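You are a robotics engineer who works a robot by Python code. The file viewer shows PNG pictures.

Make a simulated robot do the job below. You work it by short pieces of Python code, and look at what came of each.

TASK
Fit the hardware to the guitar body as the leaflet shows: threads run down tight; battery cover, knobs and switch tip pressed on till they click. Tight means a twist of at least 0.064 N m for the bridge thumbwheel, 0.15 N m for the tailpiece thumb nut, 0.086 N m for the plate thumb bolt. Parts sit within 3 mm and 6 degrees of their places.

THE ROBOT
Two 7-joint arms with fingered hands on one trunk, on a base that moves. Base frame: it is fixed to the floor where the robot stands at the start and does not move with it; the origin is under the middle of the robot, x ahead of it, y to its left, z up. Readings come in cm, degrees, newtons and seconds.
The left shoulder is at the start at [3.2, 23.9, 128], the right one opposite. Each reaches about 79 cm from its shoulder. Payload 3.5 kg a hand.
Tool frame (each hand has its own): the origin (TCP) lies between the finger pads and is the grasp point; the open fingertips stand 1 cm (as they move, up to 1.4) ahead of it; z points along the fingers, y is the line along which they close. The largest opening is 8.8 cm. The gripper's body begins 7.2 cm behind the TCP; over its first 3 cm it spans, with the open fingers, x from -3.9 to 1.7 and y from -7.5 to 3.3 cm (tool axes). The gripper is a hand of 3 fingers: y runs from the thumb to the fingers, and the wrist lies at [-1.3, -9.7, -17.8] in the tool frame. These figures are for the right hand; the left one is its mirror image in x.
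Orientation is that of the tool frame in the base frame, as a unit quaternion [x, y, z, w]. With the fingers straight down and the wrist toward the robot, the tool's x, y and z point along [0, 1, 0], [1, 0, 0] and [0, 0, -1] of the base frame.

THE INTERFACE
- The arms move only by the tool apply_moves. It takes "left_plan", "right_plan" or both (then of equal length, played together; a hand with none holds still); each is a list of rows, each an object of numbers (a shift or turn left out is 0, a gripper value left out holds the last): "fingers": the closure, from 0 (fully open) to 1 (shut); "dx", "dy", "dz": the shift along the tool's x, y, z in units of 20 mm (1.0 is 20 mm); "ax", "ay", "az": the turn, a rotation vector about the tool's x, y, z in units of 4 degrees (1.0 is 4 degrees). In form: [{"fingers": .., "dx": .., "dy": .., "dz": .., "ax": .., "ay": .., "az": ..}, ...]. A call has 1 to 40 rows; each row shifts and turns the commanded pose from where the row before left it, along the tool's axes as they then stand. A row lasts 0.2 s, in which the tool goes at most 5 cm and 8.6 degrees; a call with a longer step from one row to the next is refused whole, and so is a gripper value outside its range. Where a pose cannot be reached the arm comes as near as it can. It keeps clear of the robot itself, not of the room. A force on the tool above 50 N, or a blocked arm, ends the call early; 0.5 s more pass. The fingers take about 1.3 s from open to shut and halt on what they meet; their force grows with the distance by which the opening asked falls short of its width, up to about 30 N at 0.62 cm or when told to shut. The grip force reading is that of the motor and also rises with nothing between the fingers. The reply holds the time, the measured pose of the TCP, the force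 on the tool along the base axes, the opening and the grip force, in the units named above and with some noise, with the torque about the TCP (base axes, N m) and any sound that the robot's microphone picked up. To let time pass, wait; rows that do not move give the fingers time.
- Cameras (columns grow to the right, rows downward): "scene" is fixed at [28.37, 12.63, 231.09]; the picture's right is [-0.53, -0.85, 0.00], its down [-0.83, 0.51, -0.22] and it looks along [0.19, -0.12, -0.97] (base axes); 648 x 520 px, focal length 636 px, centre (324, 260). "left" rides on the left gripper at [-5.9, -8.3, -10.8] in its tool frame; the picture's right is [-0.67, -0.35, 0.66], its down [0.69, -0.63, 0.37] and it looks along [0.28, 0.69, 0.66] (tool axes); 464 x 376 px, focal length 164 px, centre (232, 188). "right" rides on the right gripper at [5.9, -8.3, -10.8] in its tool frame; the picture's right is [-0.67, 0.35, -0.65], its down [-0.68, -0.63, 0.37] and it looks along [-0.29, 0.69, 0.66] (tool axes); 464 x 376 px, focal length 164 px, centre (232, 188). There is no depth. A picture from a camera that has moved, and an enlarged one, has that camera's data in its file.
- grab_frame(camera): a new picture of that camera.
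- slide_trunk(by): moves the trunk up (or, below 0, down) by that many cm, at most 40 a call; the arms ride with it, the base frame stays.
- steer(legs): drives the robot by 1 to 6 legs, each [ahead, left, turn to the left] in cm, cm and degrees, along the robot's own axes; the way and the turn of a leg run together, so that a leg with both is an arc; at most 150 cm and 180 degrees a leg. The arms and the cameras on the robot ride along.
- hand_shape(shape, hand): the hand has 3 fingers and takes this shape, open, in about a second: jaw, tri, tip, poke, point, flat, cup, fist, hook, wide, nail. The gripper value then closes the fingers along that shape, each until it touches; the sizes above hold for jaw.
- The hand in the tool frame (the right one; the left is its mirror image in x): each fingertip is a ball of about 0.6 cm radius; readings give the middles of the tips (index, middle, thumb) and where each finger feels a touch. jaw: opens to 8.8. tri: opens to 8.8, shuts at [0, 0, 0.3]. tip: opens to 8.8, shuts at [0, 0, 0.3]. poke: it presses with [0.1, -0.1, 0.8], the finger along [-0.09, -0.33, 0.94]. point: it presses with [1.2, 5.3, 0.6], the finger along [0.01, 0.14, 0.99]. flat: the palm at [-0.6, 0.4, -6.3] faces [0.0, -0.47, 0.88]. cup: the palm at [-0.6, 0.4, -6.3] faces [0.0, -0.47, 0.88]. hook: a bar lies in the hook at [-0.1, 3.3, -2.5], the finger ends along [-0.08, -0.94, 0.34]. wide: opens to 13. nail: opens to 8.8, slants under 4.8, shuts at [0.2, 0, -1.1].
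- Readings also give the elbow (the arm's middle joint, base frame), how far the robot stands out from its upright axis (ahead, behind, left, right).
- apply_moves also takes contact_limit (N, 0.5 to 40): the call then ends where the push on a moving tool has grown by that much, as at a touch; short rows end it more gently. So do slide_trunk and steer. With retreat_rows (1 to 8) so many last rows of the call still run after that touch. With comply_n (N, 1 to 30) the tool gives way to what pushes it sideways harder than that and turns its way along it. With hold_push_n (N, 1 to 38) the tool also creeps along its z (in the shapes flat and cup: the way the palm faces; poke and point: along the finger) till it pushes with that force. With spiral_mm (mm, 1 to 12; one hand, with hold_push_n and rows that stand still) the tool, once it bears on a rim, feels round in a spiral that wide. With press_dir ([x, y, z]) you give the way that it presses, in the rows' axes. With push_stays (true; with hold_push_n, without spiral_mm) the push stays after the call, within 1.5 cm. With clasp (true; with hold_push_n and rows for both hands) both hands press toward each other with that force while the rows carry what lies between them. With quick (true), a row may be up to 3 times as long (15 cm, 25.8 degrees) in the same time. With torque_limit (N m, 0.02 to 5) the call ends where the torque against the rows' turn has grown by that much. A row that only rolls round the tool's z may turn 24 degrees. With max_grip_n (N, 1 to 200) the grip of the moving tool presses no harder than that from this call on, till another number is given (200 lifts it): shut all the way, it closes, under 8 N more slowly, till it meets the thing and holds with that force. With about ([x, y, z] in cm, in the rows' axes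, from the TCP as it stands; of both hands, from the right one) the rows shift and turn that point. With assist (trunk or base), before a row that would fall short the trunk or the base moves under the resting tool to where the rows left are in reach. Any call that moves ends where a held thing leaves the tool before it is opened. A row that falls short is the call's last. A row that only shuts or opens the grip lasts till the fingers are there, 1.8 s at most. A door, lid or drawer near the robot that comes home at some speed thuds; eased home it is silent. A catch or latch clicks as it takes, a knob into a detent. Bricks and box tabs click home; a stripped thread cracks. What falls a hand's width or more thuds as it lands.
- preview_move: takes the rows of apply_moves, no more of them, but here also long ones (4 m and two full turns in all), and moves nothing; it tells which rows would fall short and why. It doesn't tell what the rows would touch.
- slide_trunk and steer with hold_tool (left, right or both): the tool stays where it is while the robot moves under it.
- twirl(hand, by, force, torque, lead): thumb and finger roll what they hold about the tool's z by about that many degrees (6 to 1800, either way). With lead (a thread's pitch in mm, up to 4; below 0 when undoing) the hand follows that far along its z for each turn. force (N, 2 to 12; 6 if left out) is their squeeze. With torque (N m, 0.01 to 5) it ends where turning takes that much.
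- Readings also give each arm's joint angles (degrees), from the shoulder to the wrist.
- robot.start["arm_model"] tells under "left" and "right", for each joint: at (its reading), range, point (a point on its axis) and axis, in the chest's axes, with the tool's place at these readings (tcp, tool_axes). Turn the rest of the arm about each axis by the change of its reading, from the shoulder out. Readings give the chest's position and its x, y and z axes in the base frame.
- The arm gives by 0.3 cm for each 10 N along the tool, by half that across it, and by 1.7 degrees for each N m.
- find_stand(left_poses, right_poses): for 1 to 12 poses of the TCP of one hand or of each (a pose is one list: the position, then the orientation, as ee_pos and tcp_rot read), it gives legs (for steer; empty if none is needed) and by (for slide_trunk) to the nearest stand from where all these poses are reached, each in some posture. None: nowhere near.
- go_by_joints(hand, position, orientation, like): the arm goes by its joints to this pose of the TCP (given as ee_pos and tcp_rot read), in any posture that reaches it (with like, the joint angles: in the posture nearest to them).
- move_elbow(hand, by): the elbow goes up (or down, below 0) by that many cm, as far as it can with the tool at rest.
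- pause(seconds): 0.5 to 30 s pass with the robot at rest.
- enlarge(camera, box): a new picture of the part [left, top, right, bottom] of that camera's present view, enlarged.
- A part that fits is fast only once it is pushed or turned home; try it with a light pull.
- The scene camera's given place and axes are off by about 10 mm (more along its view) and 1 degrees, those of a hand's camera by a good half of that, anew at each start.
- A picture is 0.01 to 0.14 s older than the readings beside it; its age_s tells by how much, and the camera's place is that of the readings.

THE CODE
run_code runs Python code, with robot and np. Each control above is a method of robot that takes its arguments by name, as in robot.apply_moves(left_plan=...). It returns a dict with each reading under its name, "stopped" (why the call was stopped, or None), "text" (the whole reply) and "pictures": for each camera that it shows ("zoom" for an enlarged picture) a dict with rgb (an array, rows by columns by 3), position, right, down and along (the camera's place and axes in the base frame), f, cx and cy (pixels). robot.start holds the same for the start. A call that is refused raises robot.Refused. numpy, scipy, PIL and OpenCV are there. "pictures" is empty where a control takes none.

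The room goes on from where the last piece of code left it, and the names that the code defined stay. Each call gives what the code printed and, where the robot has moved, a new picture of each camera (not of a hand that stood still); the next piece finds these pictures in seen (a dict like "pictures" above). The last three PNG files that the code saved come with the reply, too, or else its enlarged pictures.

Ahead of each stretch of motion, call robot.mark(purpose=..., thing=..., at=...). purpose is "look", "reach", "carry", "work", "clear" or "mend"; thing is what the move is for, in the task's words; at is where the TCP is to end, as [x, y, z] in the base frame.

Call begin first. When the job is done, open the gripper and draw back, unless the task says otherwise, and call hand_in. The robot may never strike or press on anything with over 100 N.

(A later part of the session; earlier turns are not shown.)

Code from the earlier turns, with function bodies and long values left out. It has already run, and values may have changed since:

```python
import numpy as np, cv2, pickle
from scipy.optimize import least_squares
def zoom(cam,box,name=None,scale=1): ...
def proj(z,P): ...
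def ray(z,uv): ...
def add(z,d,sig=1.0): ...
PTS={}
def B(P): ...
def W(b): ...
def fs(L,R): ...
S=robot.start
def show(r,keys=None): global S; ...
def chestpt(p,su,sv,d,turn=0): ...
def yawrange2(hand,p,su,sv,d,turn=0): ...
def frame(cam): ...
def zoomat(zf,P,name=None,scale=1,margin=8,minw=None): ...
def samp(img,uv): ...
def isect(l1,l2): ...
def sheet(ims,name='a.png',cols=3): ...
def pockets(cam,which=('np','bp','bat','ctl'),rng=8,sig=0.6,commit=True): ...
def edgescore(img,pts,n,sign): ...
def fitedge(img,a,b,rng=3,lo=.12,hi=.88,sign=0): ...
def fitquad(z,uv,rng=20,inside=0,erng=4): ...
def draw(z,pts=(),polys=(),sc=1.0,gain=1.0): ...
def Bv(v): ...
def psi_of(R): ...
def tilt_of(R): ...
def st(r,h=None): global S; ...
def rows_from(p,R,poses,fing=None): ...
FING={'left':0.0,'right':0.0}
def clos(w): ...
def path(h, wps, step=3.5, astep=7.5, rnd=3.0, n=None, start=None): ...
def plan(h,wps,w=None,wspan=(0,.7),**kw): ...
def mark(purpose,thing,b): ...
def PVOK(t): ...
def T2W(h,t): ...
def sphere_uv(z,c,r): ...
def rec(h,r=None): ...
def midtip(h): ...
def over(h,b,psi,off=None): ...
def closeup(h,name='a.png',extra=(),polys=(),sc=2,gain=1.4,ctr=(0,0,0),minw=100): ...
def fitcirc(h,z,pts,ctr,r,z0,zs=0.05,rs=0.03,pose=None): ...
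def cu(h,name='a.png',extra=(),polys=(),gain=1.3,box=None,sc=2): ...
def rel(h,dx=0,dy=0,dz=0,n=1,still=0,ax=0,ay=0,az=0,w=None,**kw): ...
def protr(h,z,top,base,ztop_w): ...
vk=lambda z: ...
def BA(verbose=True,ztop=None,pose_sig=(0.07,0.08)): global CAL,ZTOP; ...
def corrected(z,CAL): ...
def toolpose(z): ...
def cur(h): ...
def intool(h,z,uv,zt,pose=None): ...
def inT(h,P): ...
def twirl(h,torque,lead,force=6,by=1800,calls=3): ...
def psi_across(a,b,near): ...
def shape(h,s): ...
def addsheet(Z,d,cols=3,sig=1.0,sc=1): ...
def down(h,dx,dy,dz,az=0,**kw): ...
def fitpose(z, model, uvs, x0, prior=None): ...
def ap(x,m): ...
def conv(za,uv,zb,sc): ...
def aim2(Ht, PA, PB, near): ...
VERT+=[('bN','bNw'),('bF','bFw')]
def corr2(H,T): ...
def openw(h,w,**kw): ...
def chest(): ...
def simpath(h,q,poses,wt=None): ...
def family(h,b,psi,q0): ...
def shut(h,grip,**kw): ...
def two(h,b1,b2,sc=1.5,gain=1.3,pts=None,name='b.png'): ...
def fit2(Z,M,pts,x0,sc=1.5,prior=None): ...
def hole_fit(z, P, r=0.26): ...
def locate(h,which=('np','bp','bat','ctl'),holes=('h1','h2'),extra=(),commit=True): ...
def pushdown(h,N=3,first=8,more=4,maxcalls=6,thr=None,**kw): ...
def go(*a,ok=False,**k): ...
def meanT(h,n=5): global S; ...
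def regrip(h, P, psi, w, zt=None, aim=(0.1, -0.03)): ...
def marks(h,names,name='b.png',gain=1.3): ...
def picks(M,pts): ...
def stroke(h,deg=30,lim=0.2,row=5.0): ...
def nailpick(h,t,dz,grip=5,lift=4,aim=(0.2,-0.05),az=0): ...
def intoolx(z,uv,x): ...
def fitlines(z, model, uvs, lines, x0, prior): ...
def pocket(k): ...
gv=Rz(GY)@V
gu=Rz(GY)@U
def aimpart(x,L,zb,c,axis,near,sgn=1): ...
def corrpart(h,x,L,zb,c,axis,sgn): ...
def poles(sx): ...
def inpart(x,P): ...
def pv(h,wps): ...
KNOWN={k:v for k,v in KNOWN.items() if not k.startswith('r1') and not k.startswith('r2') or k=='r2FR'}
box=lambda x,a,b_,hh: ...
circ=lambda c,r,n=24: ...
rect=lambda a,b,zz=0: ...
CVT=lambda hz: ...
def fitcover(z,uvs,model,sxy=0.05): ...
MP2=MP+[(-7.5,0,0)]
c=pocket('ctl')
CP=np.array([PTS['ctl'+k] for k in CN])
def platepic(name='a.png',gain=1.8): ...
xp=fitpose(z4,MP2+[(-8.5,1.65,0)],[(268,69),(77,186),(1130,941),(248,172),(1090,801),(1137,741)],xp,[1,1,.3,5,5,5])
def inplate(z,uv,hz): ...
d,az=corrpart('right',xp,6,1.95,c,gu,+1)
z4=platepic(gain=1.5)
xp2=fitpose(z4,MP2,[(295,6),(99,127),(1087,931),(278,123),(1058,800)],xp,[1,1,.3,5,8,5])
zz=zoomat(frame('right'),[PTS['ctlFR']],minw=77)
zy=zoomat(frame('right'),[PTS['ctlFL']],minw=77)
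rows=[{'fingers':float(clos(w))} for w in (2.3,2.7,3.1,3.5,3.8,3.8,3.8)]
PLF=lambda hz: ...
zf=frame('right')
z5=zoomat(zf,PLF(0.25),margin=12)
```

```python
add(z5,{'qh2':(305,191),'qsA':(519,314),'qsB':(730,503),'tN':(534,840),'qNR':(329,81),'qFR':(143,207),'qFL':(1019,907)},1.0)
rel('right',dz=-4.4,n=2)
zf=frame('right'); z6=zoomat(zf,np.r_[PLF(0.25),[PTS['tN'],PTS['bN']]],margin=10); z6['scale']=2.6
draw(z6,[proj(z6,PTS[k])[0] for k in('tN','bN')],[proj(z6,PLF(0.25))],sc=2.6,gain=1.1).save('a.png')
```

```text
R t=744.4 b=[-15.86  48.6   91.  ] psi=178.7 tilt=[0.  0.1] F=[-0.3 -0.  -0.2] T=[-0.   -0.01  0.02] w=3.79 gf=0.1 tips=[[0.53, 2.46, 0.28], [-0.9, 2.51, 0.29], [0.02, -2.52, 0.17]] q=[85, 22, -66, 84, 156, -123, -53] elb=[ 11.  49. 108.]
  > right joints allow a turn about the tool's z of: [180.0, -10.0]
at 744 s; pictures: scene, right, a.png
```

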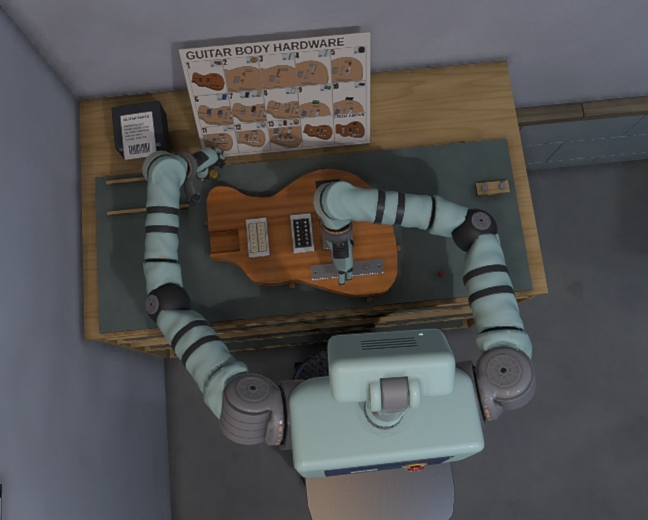

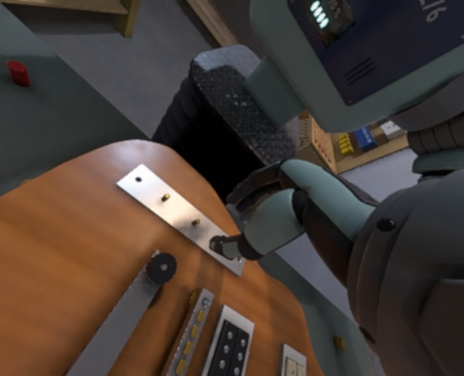

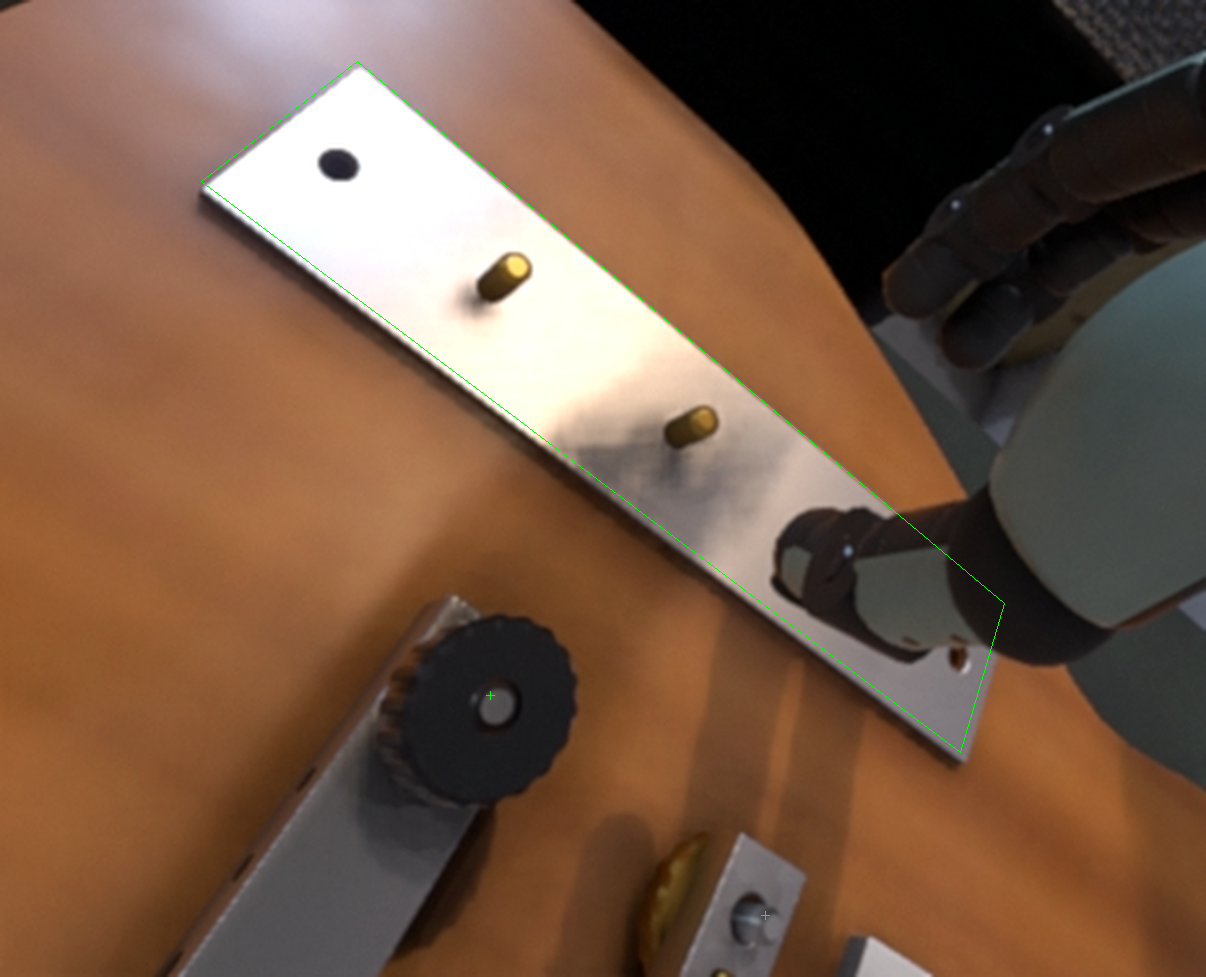

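```python
add(z6,{'qh2':(339,165),'qsA':(517,264),'qsB':(705,417),'tN':(497,707),'qNR':(359,66),'qFR':(201,188),'qFL':(963,761),'qh1':(960,660)},1.0)
b1=B(PTS['bolt1']); print(b1,B(PTS['bolt2']))
xy=over('right',b1,45,(0.12,-0.03))
mark('reach','thumb bolt',(*xy,82.3))
go('right',[(-12,50.5,92,165),(xy[0]-3,xy[1]-1.5,91,50),(*xy,87.5,45)])
zf=frame('right'); z7=zoomat(zf,[PTS['bolt1'],PTS['bolt2']],minw=100); z7['scale']=2.2
draw(z7,[proj(z7,PTS[k])[0] for k in('bolt1','bolt2')],sc=2.2,gain=1.6).save('a.png')
shape('right','nail')
go('right',[(*xy,84.0,45)],w=2.8,wspan=(0,.6),n=5)
zf=frame('right'); z8=zoomat(zf,[PTS['bolt1']],minw=90); z8['scale']=2.2
draw(z8,[proj(z8,PTS[k])[0] for k in('bolt1','bolt2')],sc=2.2,gain=1.6).save('b.png')
```

```text
[21.286 65.822 83.505] [25.712 65.96  83.239]
R t=749.7 b=[21.3  65.98 87.31] psi=45.3 tilt=[ 0.2 -0. ] F=[-0.2 -1.  -0.2] T=[-0.02 -0.02  0.04] w=3.79 gf=0.0 tips=[[0.53, 2.46, 0.28], [-0.9, 2.51, 0.29], [0.02, -2.52, 0.17]] q=[49, 77, -45, 90, 116, -57, -13] elb=[ 37.  33. 109.]
  > right joints allow a turn about the tool's z of: [120.0, -100.0]
R t=750.6 b=[21.29 65.98 87.3 ] psi=45.3 tilt=[ 0.2 -0. ] F=[ 0.3  0.9 -0.3] T=[-0.01 -0.05 -0.04] w=7.7 gf=0.1 tips=[[0.09, 4.92, 0.17], [-0.81, -0.24, -3.63], [-0.09, -4.8, 0.18]] q=[49, 77, -45, 90, 116, -57, -13] elb=[ 37.  33. 109.]
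R t=752.2 b=[21.4  65.86 83.88] psi=45.3 tilt=[-0.2 -0.1] F=[ 0.5  0.4 -0.8] T=[ 0.03 -0.01  0.01] w=2.95 gf=8.0 tips=[[0.19, 1.93, -1.19], [-0.81, -0.29, -4.04], [0.15, -2.06, -1.18]] q=[46, 75, -45, 88, 114, -54, -17] elb=[ 37.  33. 107.]
  > right joints allow a turn about the tool's z of: [120.0, -220.0]
at 752 s; pictures: scene, right, a.png, b.png
```

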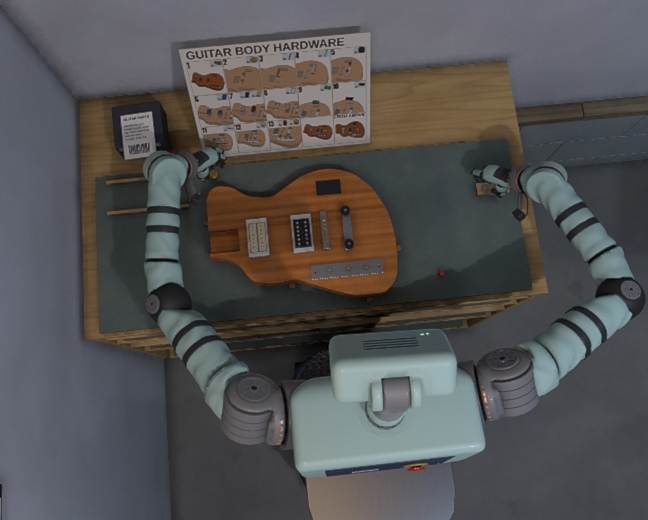

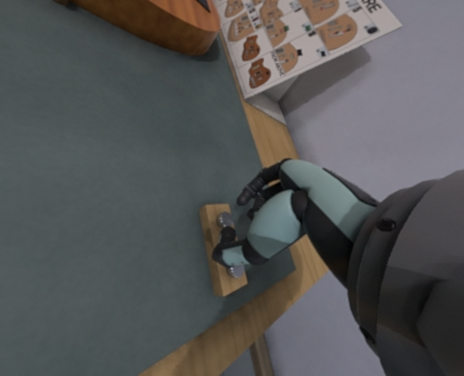

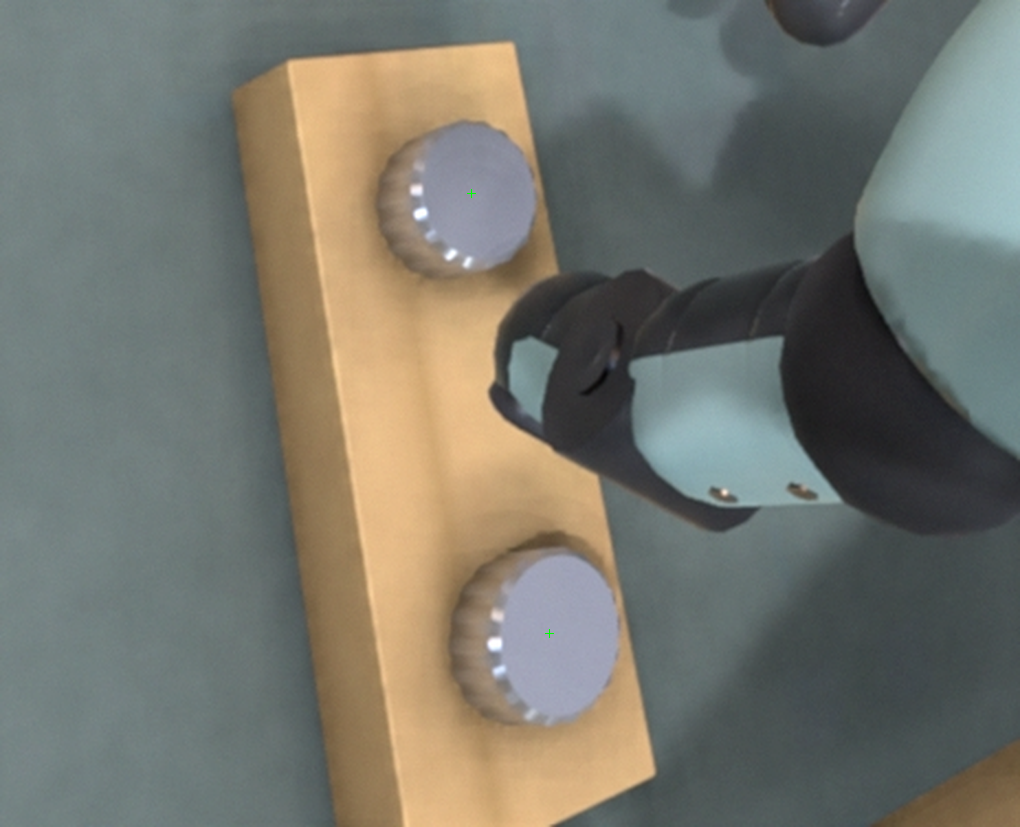

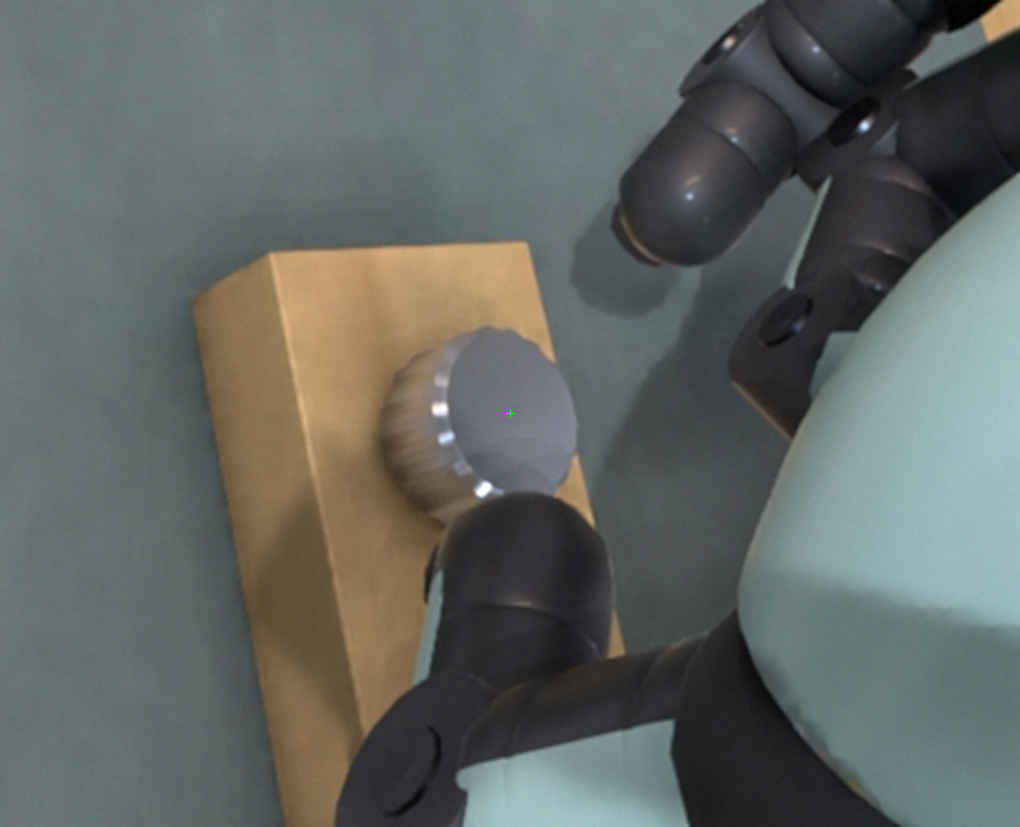

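```python
add(z7,{'bolt1':(478,195),'bolt2':(561,636),'kNL':(290,61),'kFL':(513,42),'kbNL':(233,95)},1.0)
add(z8,{'bolt1':(513,411),'kNL':(272,254),'kFL':(526,242),'kbNL':(194,301)},1.0)
zs1=zoom('scene',[295,225,403,311.7],'a.png',2)
zs2=zoom('scene',[410,150,518,236.7],None,2)
VERT.append(('kNL','kbNL')); KNOWN['kbNL']=(W((19.3,64.3,81.36)),np.array([3,3,.04]))
sd=BA(False)
for k in ['bolt1','bolt2','kNL','kFL','kbNL','qh2','qsA','qsB']: print(k,B(PTS[k]),sd[k])
t=inT('right',PTS['bolt1']); print(t)
hz=B(PTS['kNL'])[2]; ztop=B(PTS['bolt1'])[2]
draw(z8,[],[proj(z8,circ(PTS['bolt1']-[0,0,0.08],0.8)),proj(z8,circ(PTS['bolt1']-[0,0,ztop-hz],0.8))],sc=2.2,gain=1.6).save('b.png')
```

```text
bolt1 [21.251 65.828 83.542] [0.041 0.04  0.064]
bolt2 [25.716 65.985 83.308] [0.1   0.087 0.177]
kNL [19.501 64.331 82.691] [0.06  0.041 0.054]
kFL [19.411 67.506 82.406] [0.227 0.052 0.255]
kbNL [19.506 64.331 81.353] [0.059 0.041 0.04 ]
qh2 [-7.095 48.142 85.188] [0.304 0.071 0.489]
qsA [-10.311  48.072  86.224] [0.252 0.155 0.437]
qsB [-14.689  48.002  86.064] [0.192 0.274 0.433]
[0.105 0.085 0.35 ]
at 752 s; pictures: a.png, b.png
```

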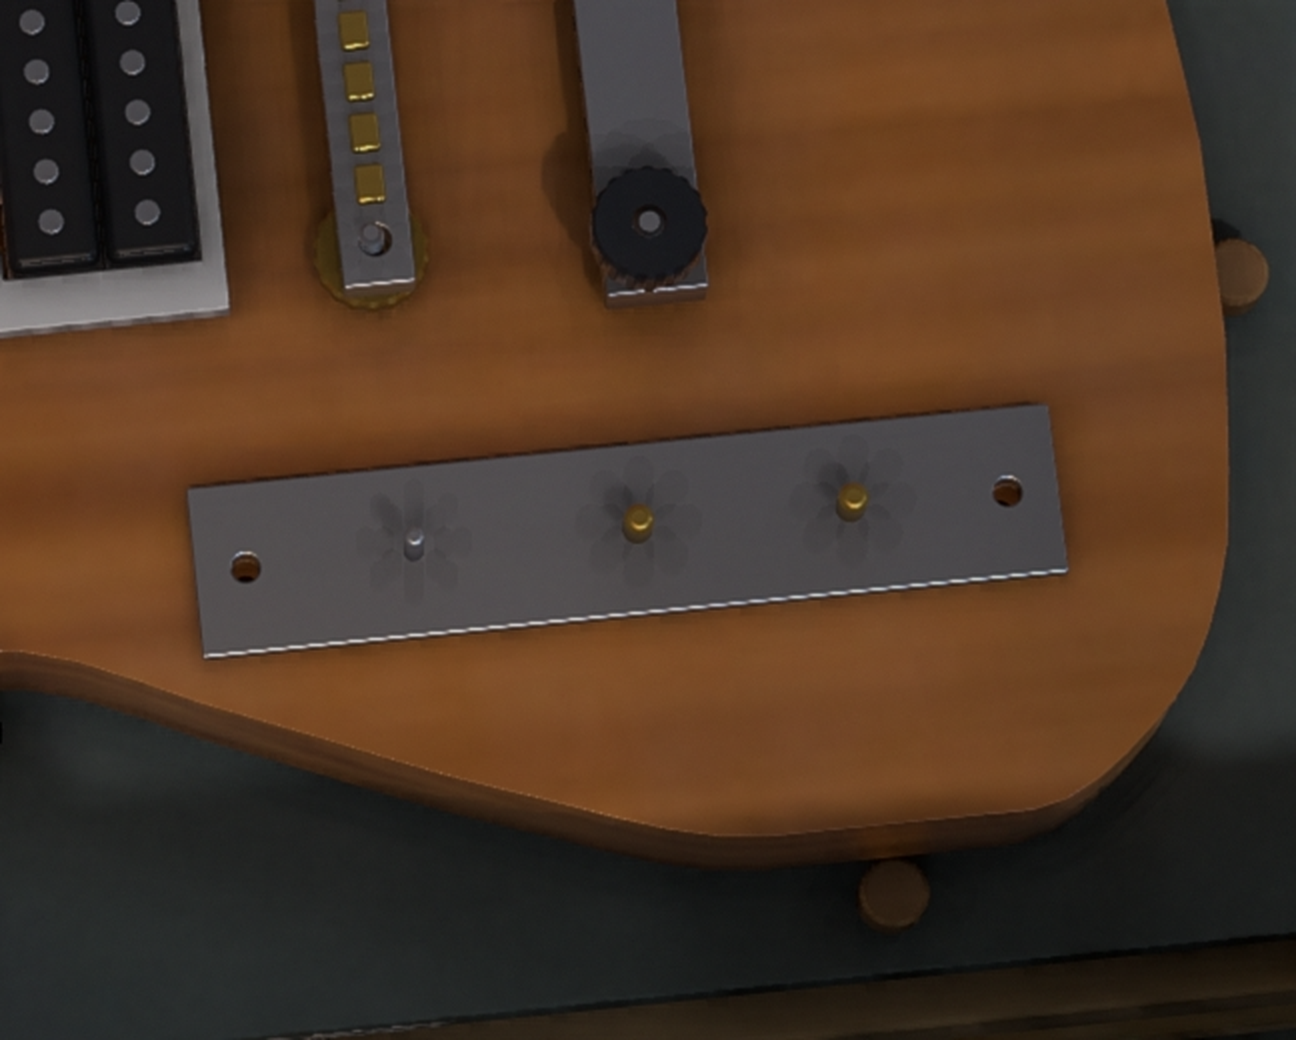

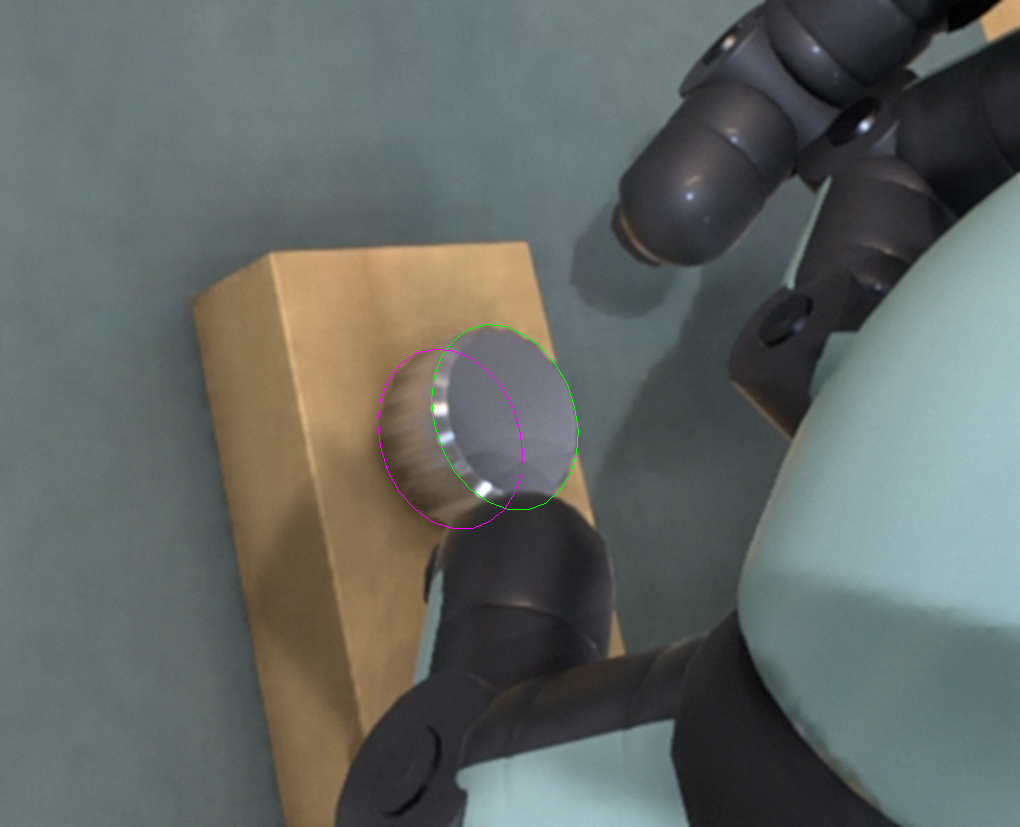

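```python
add(zs1,{'qh1':(246,567),'qh2':(1007,491),'qsA':(852,494),'qsB':(638,515),'qsC':(415,534),'qFL':(188,489),'qFR':(1046,403),'qNL':(204,656),'qNR':(1067,570),'tN':(650,221)},1.0)
KNOWN['qsC']=(W((-19.0,48.44,86.9)),np.array([1,1,.1])); KNOWN['qNL']=(W((-23.2,46.8,85.72)),np.array([1,1,.05]))
sd=BA(False)
for k in ['qh1','qh2','h1','h2','qsA','qsB','qsC','qFL','qFR','qNR','qNL']: print(k,B(PTS[k]),sd[k])
nailpick('right',t,1.45,grip=6,lift=0,aim=(0.18,-0.05))
z=cu('right','a.png',gain=1.6)
```

```text
qh1 [-22.171  48.56   85.826] [0.042 0.044 0.1  ]
qh2 [-7.192 48.524 85.798] [0.04  0.032 0.083]
h1 [-22.197  48.45   85.461] [0.022 0.022 0.038]
h2 [-7.211 48.427 85.461] [0.023 0.023 0.039]
qsA [-10.283  48.545  86.914] [0.038 0.034 0.079]
qsB [-14.427  48.545  86.849] [0.037 0.043 0.082]
qsC [-18.835  48.637  86.9  ] [0.05  0.047 0.1  ]
qFL [-23.103  50.186  85.768] [0.036 0.045 0.077]
qFR [-6.211 50.195 85.791] [0.04  0.031 0.088]
qNR [-6.221 46.842 85.791] [0.042 0.034 0.08 ]
qNL [-23.141  46.883  85.72 ] [0.047 0.046 0.05 ]
R t=754.3 b=[21.41 66.12 82.13] psi=45.1 tilt=[-0.4 -0.1] F=[-1.  -0.6  2.3] T=[0.03 0.03 0.01] w=2.84 gf=0.1 tips=[[0.13, 2.05, -1.1], [-0.84, -0.28, -3.92], [0.11, -2.01, -1.19]] q=[45, 72, -45, 86, 113, -53, -19] elb=[ 37.  33. 106.]
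  > left_mean force: [-0.2, 0.2, 0.01]
  > right_mean force: [0.18, 0.21, 1.47]
  > right_touch: [[0.44, 1.7, -0.51], -, -]
  > right joints allow a turn about the tool's z of: [120.0, -100.0]
R t=756.0 b=[21.41 66.08 82.15] psi=45.1 tilt=[-0.3 -0.1] F=[-0.1  2.3  2.1] T=[0.01 0.03 0.01] w=1.2 gf=6.2 tips=[[0.32, 1.05, -1.11], [-0.76, -0.36, -4.46], [0.22, -1.38, -1.14]] q=[45, 73, -45, 86, 113, -53, -19] elb=[ 37.  33. 106.]
  > left_mean force: [0.04, -0.11, -0.16]
  > right_mean force: [0.81, -0.29, 2.48]
  > right_touch: [[0.2, 0.69, -0.77], -, [0.19, -0.89, -1.16]]
  > right joints allow a turn about the tool's z of: [120.0, -100.0]
at 756 s; pictures: scene, right, a.png
```

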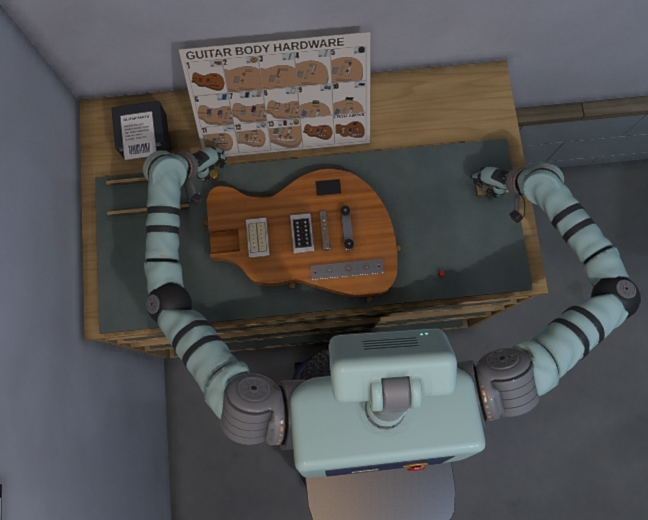

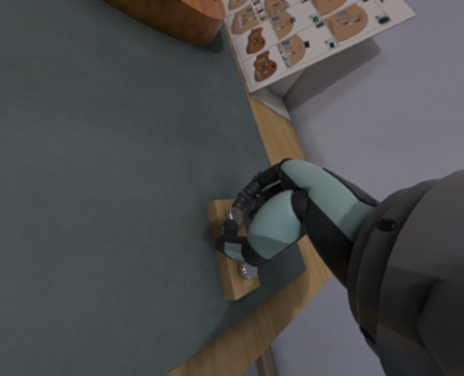

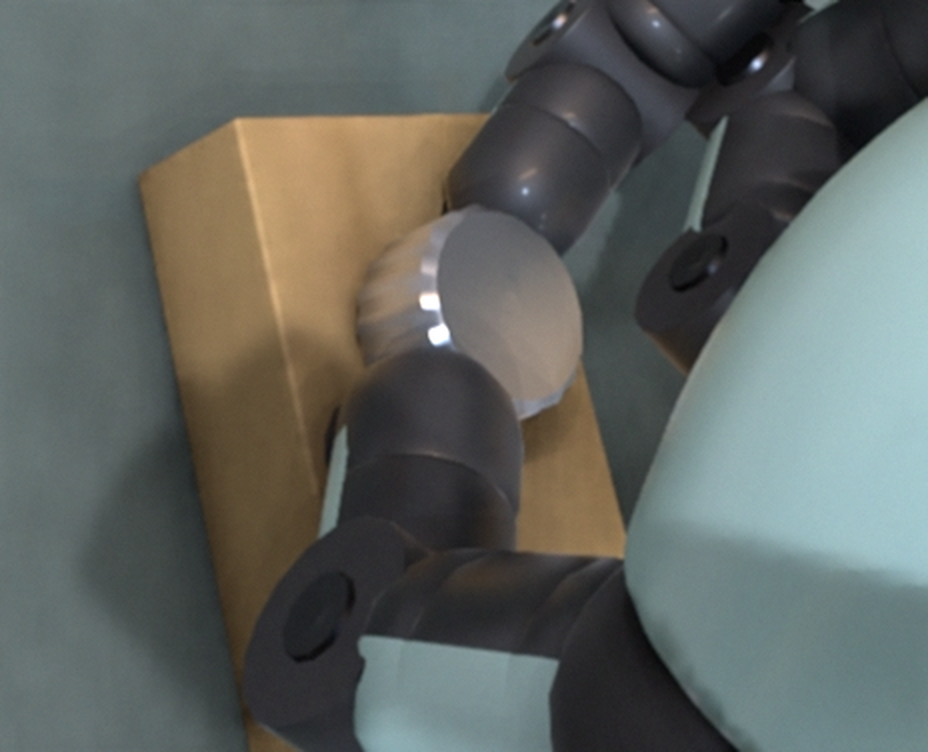

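```python
h1b=B(PTS['h1']); h2b=B(PTS['h2'])
mark('carry','thumb bolt',(h1b[0],h1b[1],86))
st(robot.apply_moves(right_plan=[{'dz':-0.4},{'dz':-0.4},{'dz':-0.6},{'dz':-0.9},{'dz':-0.6}]),'right')
z=cu('right','a.png',gain=1.6)
```

```text
R t=757.5 b=[21.43 65.97 88.09] psi=45.2 tilt=[-0.3 -0.1] F=[-0.7 -0.3  0.2] T=[ 0.    0.01 -0.03] w=1.08 gf=5.9 tips=[[0.25, 0.97, -1.0], [-0.85, -0.18, -4.93], [0.22, -1.38, -1.14]] q=[49, 78, -43, 90, 117, -58, -13] elb=[ 38.  32. 109.]
  > right_touch: [[0.17, 0.74, -0.91], -, [0.11, -0.94, -0.98]]
  > right joints allow a turn about the tool's z of: [120.0, -90.0]
at 757 s; pictures: scene, right, a.png
```

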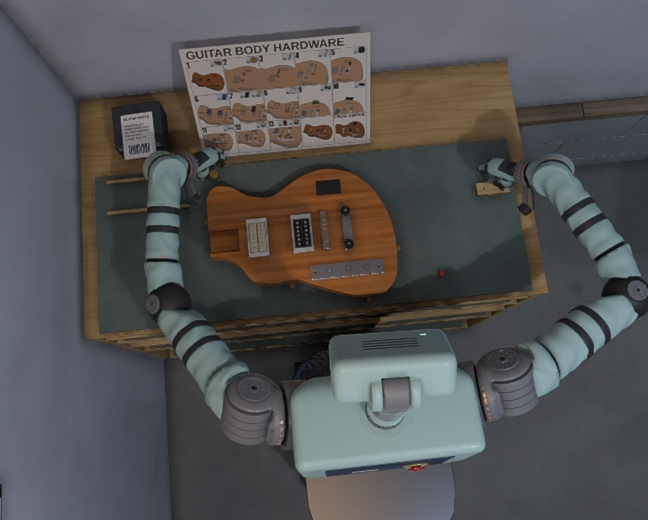

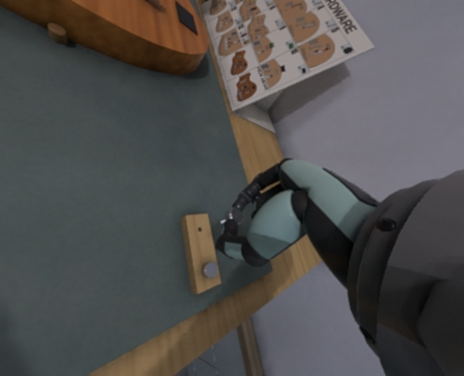

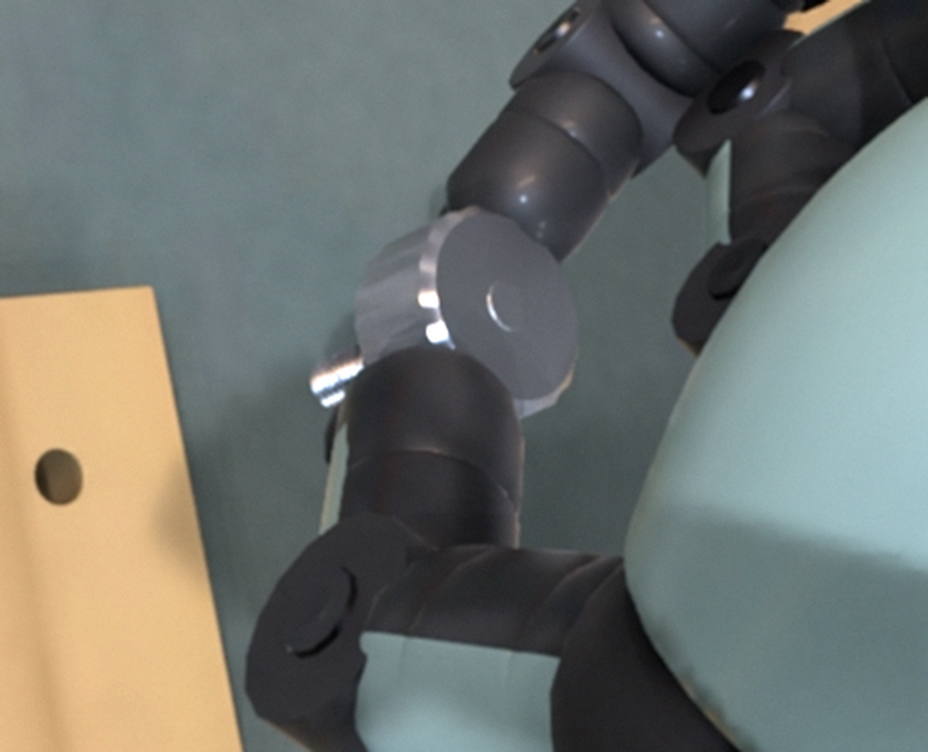

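```python
def fitbolt(z,ctr,tip,rim,z0,L=(2.0,0.5),r=0.8,h='right',zs=0.06):
    p,R=toolpose(z); sc=z['scale']; o,_=ray(z,(0,0)); o=R.T@(o-p); D=lambda u:R.T@ray(z,np.array(u)/sc)[1]
    def f(x):
        c=x[:3]; n=np.array([x[3],x[4],1]); n/=np.linalg.norm(n)
        rs=[(proj(z,p+R@c)[0]-np.array(ctr)/sc)/1.0]
        if tip is not None: rs.append((proj(z,p+R@(c+x[5]*n))[0]-np.array(tip)/sc)/1.0)
        for u,dep in rim:
            d=D(u); cc=c+dep*n; q=o+d*((cc-o)@n/(d@n)); rs.append([(np.linalg.norm(q-cc)-x[6])/0.02])
        rs.append([(x[2]-z0)/zs,(x[5]-L[0])/L[1],(x[6]-r)/0.03,x[3]/.1,x[4]/.1]); return np.concatenate(rs)
    s=least_squares(f,[0,0,z0,0,0,L[0],r]); x=s.x; sd=np.sqrt(np.diag(np.linalg.inv(s.jac.T@s.jac))); n=np.array([x[3],x[4],1]); n/=np.linalg.norm(n)
    print('top',x[:3],'tilt',np.degrees(x[3:5]),'+-',np.degrees(sd[3:5]),'L',x[5],sd[5],'r',x[6],'tip',x[:3]+x[5]*n,'res',np.round(s.fun,1)); return x[:3],n,x[5]
top,nb,Lb=fitbolt(z,(507,306),(324,386),[((420,275),.1),((430,225),.1),((475,208),.05),((520,221),.05),((556,260),.05),((578,320),.05),((570,385),.08),((530,415),.1),((428,335),.1),((356,310),.8),((368,268),.8),((364,355),.8)],-1.33)
print(intool('right',z,(507,306),-1.33),[intool('right',z,(324,386),-1.33+L) for L in (1.8,2.0,2.2)])
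```

```text
top [ 0.241 -0.142 -1.317] tilt [-0.16  -2.971] +- [0.657 0.876] L 2.1651601254014814 0.04457454525725788 r 0.7896732347588383 tip [ 0.235 -0.255  0.845] res [ 0.6 -0.   0.1  0.3 -0.8  1.9 -0.7 -0.1 -0.1 -0.2  0.8  0.   0.2  0.  -0.6 -0.7  0.2  0.3 -0.3 -0.  -0.5]
[ 0.258 -0.162 -1.33 ] [array([ 0.422, -0.51 ,  0.47 ]), array([ 0.325, -0.372,  0.67 ]), array([ 0.227, -0.235,  0.87 ])]
at 757 s; pictures: none, as the robot has not moved
```

```python
tipT=top+Lb*nb
HT={k:np.r_[(PTS['q'+k][:2]+PTS[k][:2])/2,85.77] for k in('h1','h2')}
xy=over('right',B(HT['h1']),45,tipT[:2])
go('right',[(17,64.5,91.5,45),(xy[0]+2.5,xy[1]+0.6,91.5,45),(*xy,87.2,45)])
zf=frame('right')
z=cu('right','a.png',gain=1.3,extra=[PTS['qh1'],T2W('right',tipT)],polys=[circ(PTS['qh1'],.29),circ(PTS['h1'],.25)])
M=marks('right',['qh1','qsC','qsB','qNL'],gain=1.2)
```

```text
R t=761.7 b=[-22.45  48.96  86.92] psi=44.8 tilt=[-0.2 -0.1] F=[-0.9  1.   0.1] T=[-0.   -0.02  0.  ] w=1.11 gf=6.2 tips=[[0.32, 1.04, -1.02], [-0.85, -0.18, -4.93], [0.22, -1.39, -1.14]] q=[76, 25, -72, 117, 65, -92, 90] elb=[ 14.  48. 103.]
  > right_touch: [[0.2, 0.63, -1.1], -, [0.2, -0.89, -1.13]]
  > right joints allow a turn about the tool's z of: [50.0, -170.0]
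at 762 s; pictures: scene, right, a.png, b.png
```

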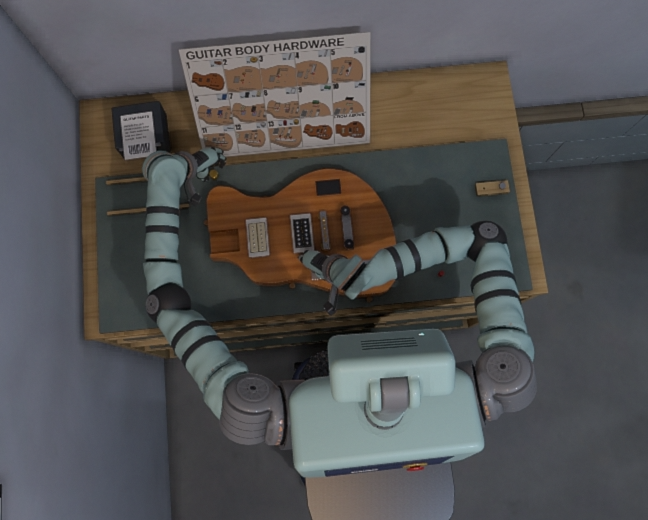

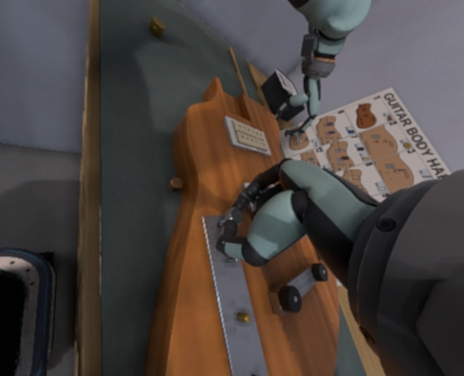

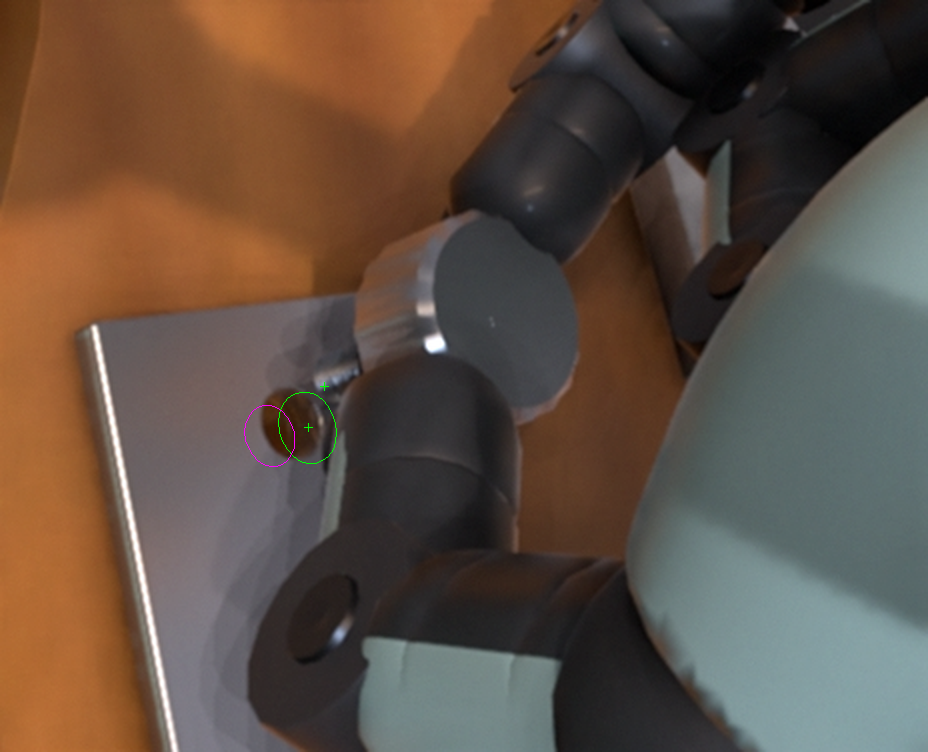

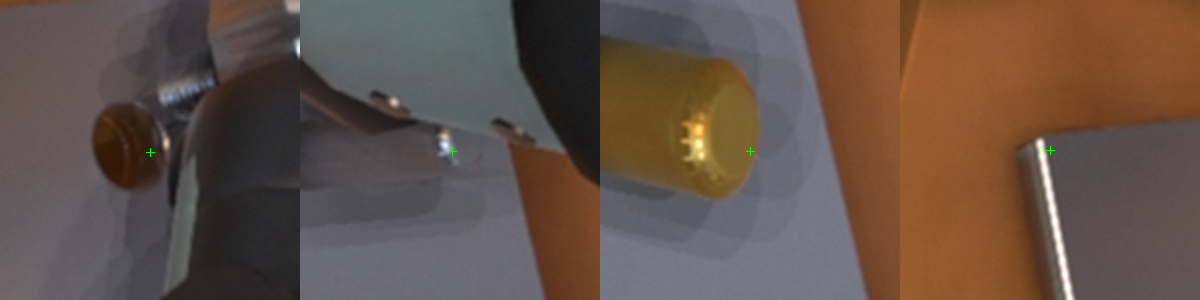

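```python
M1=M; ex=picks(M1,[(131,146),None,(728,130),(1035,139)])
M=marks('right',['tN','tF','qNR','qsA'],gain=1.5); print(proj(zf,[PTS[k] for k in ['tN','tF','qNR','qsA']]))
```

```text
[[296.482 300.127]
 [324.874 272.646]
 [255.082 484.638]
 [265.736 386.694]]
at 762 s; pictures: b.png
```

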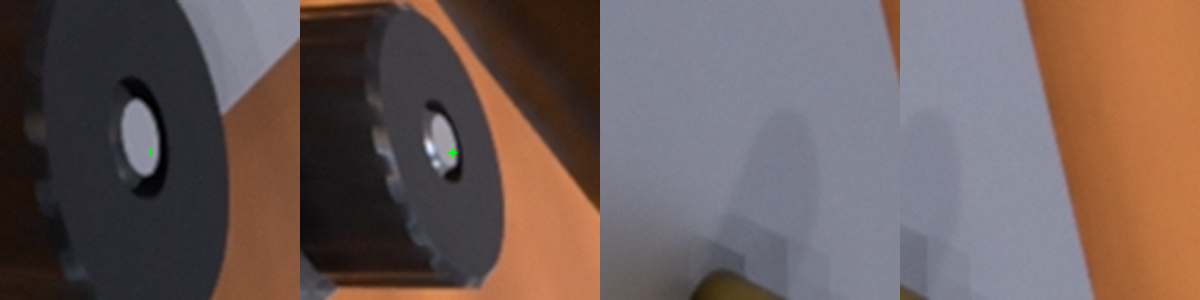

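```python
ex+=picks(M,[(141,137),(445,141),None,None])
locate('right',which=(),holes=(),extra=ex)
sd=BA(False); print(B(PTS['qh1']),B(PTS['h1']),B(PTS['qsB']),B(cur('right')[0]))
top,nb,Lb=fitbolt(z,(505,311),(324,387),[((418,280),.1),((432,228),.1),((478,211),.05),((520,226),.05),((556,262),.05),((578,325),.05),((570,390),.08),((530,420),.1),((426,338),.1),((355,312),.8),((366,268),.8),((362,358),.8)],-1.3,L=(2.15,.05))
tipT=top+Lb*nb; print('holes in tool',inT('right',[PTS['qh1'],PTS['h1']]))
print('direct',intool('right',z,(293,423),inT('right',PTS['qh1'])[2]))
draw(z,[proj(z,T2W('right',tipT))[0]],[proj(z,circ(PTS['qh1'],.29)),proj(z,circ(PTS['h1'],.25))],sc=2,gain=1.8).save('a.png')
```

```text
locate right 5 corr [ 0.125  0.068 -0.028 -0.01  -0.072  0.082] res {'qh1': 2.6, 'qsB': 2.2, 'qNL': 0.2, 'tN': 2.4, 'tF': 1.2}
[-22.164  48.551  85.743] [-22.199  48.45   85.468] [-14.448  48.534  86.796] [-22.371  48.992  86.945]
top [ 0.206 -0.157 -1.292] tilt [ 0.206 -2.445] +- [0.6   0.755] L 2.154182129813111 0.03338227800057307 r 0.797472402008305 tip [ 0.214 -0.248  0.86 ] res [ 1.2 -0.1  0.2  0.3 -0.6  1.2 -0.6 -0.8  0.5 -0.1  1.1 -0.2 -0.1 -0.2  0.3 -0.7  0.1  0.1 -0.1  0.  -0.4]
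holes in tool [[ 0.159 -0.461  1.202]
 [ 0.254 -0.508  1.477]]
direct [ 0.156 -0.47   1.202]
at 762 s; pictures: a.png
```

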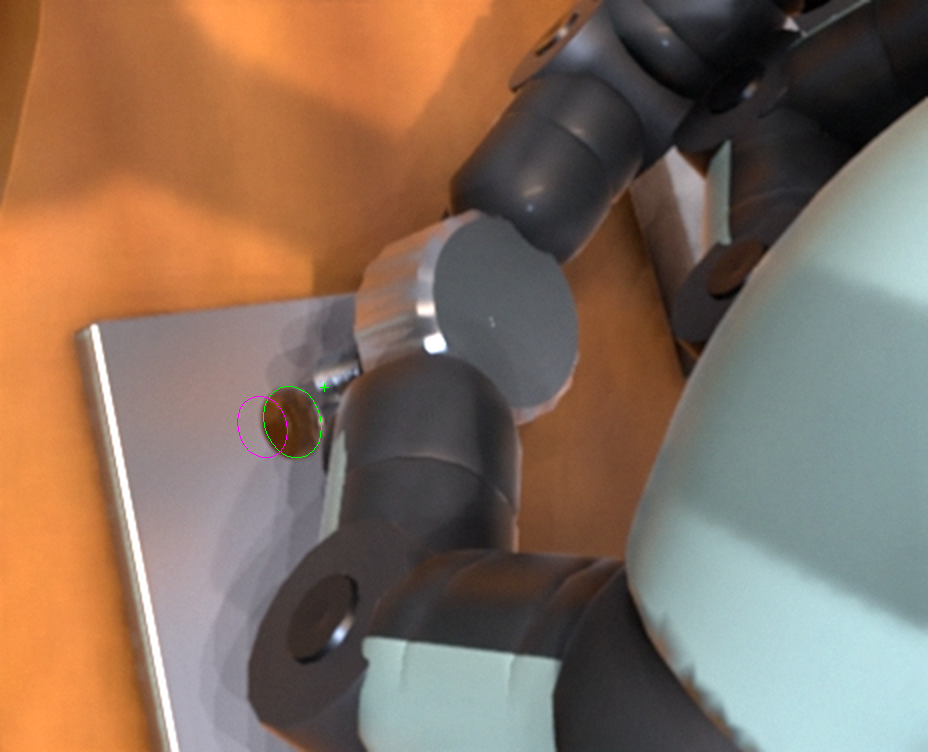

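```python
rel('right',dx=-0.02,dy=-0.24,dz=0.15,n=1)
pushdown('right',2.5,first=7,more=3,maxcalls=4)
z=cu('right','a.png',gain=1.8,polys=[circ(PTS['qh1'],.29)])
```

```text
R t=762.3 b=[-22.11  48.98  86.9 ] psi=44.9 tilt=[-0.2 -0.1] F=[1.1 0.8 0.8] T=[ 0.04 -0.01  0.03] w=1.11 gf=5.6 tips=[[0.32, 1.04, -1.02], [-0.85, -0.18, -4.93], [0.22, -1.39, -1.14]] q=[75, 25, -72, 118, 65, -92, 90] elb=[ 14.  47. 103.]
  > right_touch: [[0.2, 0.57, -1.08], -, [0.22, -0.81, -1.09]]
  > right joints allow a turn about the tool's z of: [50.0, -170.0]
R t=763.9 b=[-22.11  48.92  86.52] psi=44.7 tilt=[-0.3 -0.1] F=[0.3 0.3 2.5] T=[0. 0. 0.] w=1.12 gf=5.8 tips=[[0.32, 1.04, -1.02], [-0.85, -0.18, -4.93], [0.18, -1.38, -1.25]] q=[75, 25, -72, 117, 64, -92, 89] elb=[ 14.  47. 102.]
  > left_mean force: [0.06, -0.03, 0.0]
  > right_mean force: [0.14, -0.08, 0.62]
  > right_touch: [[0.27, 0.54, -1.02], -, [0.15, -0.9, -1.15]]
  > right joints allow a turn about the tool's z of: [50.0, -300.0]
at 764 s; pictures: scene, right, a.png
```

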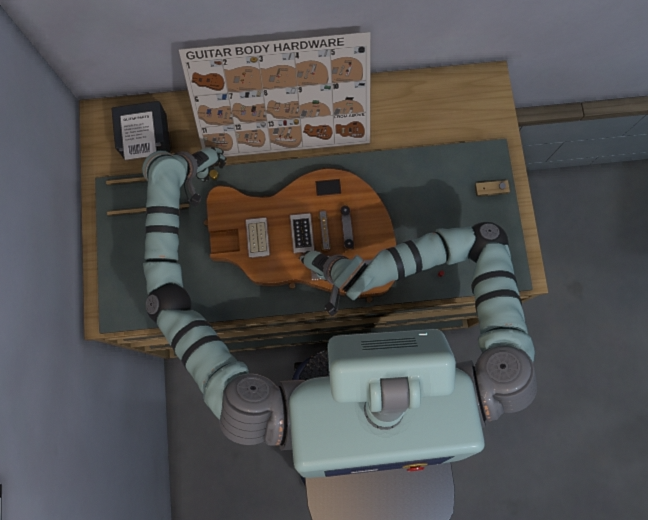

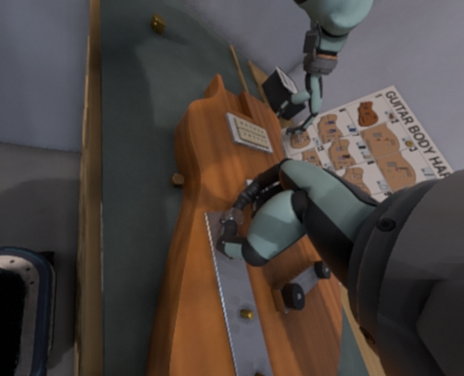

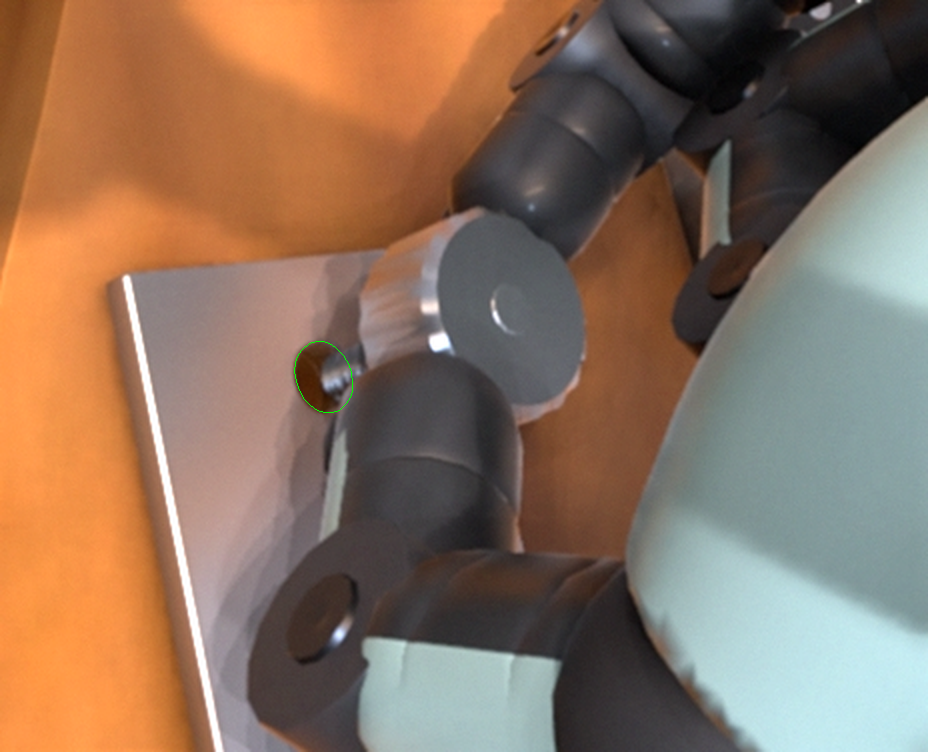

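```python
zt=inT('right',PTS['qh1'])[2]; print(zt)
zz=zoom('right',[205,205,245,237.4],None,2); draw(zz,[],[],sc=2,gain=2.2).save('a.png')
top,nb,Lb=fitbolt(z,(511,308),(333,381),[((422,275),.1),((436,224),.1),((480,208),.05),((524,222),.05),((560,258),.05),((584,325),.05),((575,388),.08),((535,418),.1),((430,336),.1),((359,308),.8),((371,264),.8),((366,356),.8)],-1.36,L=(2.15,.03))
print(intool('right',z,(323,377),zt),intool('right',z,(333,381),zt))
```

```text
0.782428878445631
top [ 0.21  -0.153 -1.345] tilt [-0.138 -1.431] +- [0.571 0.689] L 2.133939035325404 0.025244265182972143 r 0.7975931496672609 tip [ 0.205 -0.206  0.789] res [ 0.5  0.1 -0.3  0.5 -0.6  1.6 -0.6 -0.9 -0.2 -0.1  1.2  0.  -0.4  0.   0.4 -0.4  0.3 -0.5 -0.1 -0.  -0.2]
[ 0.304 -0.235  0.782] [ 0.208 -0.2    0.782]
at 764 s; pictures: a.png
```

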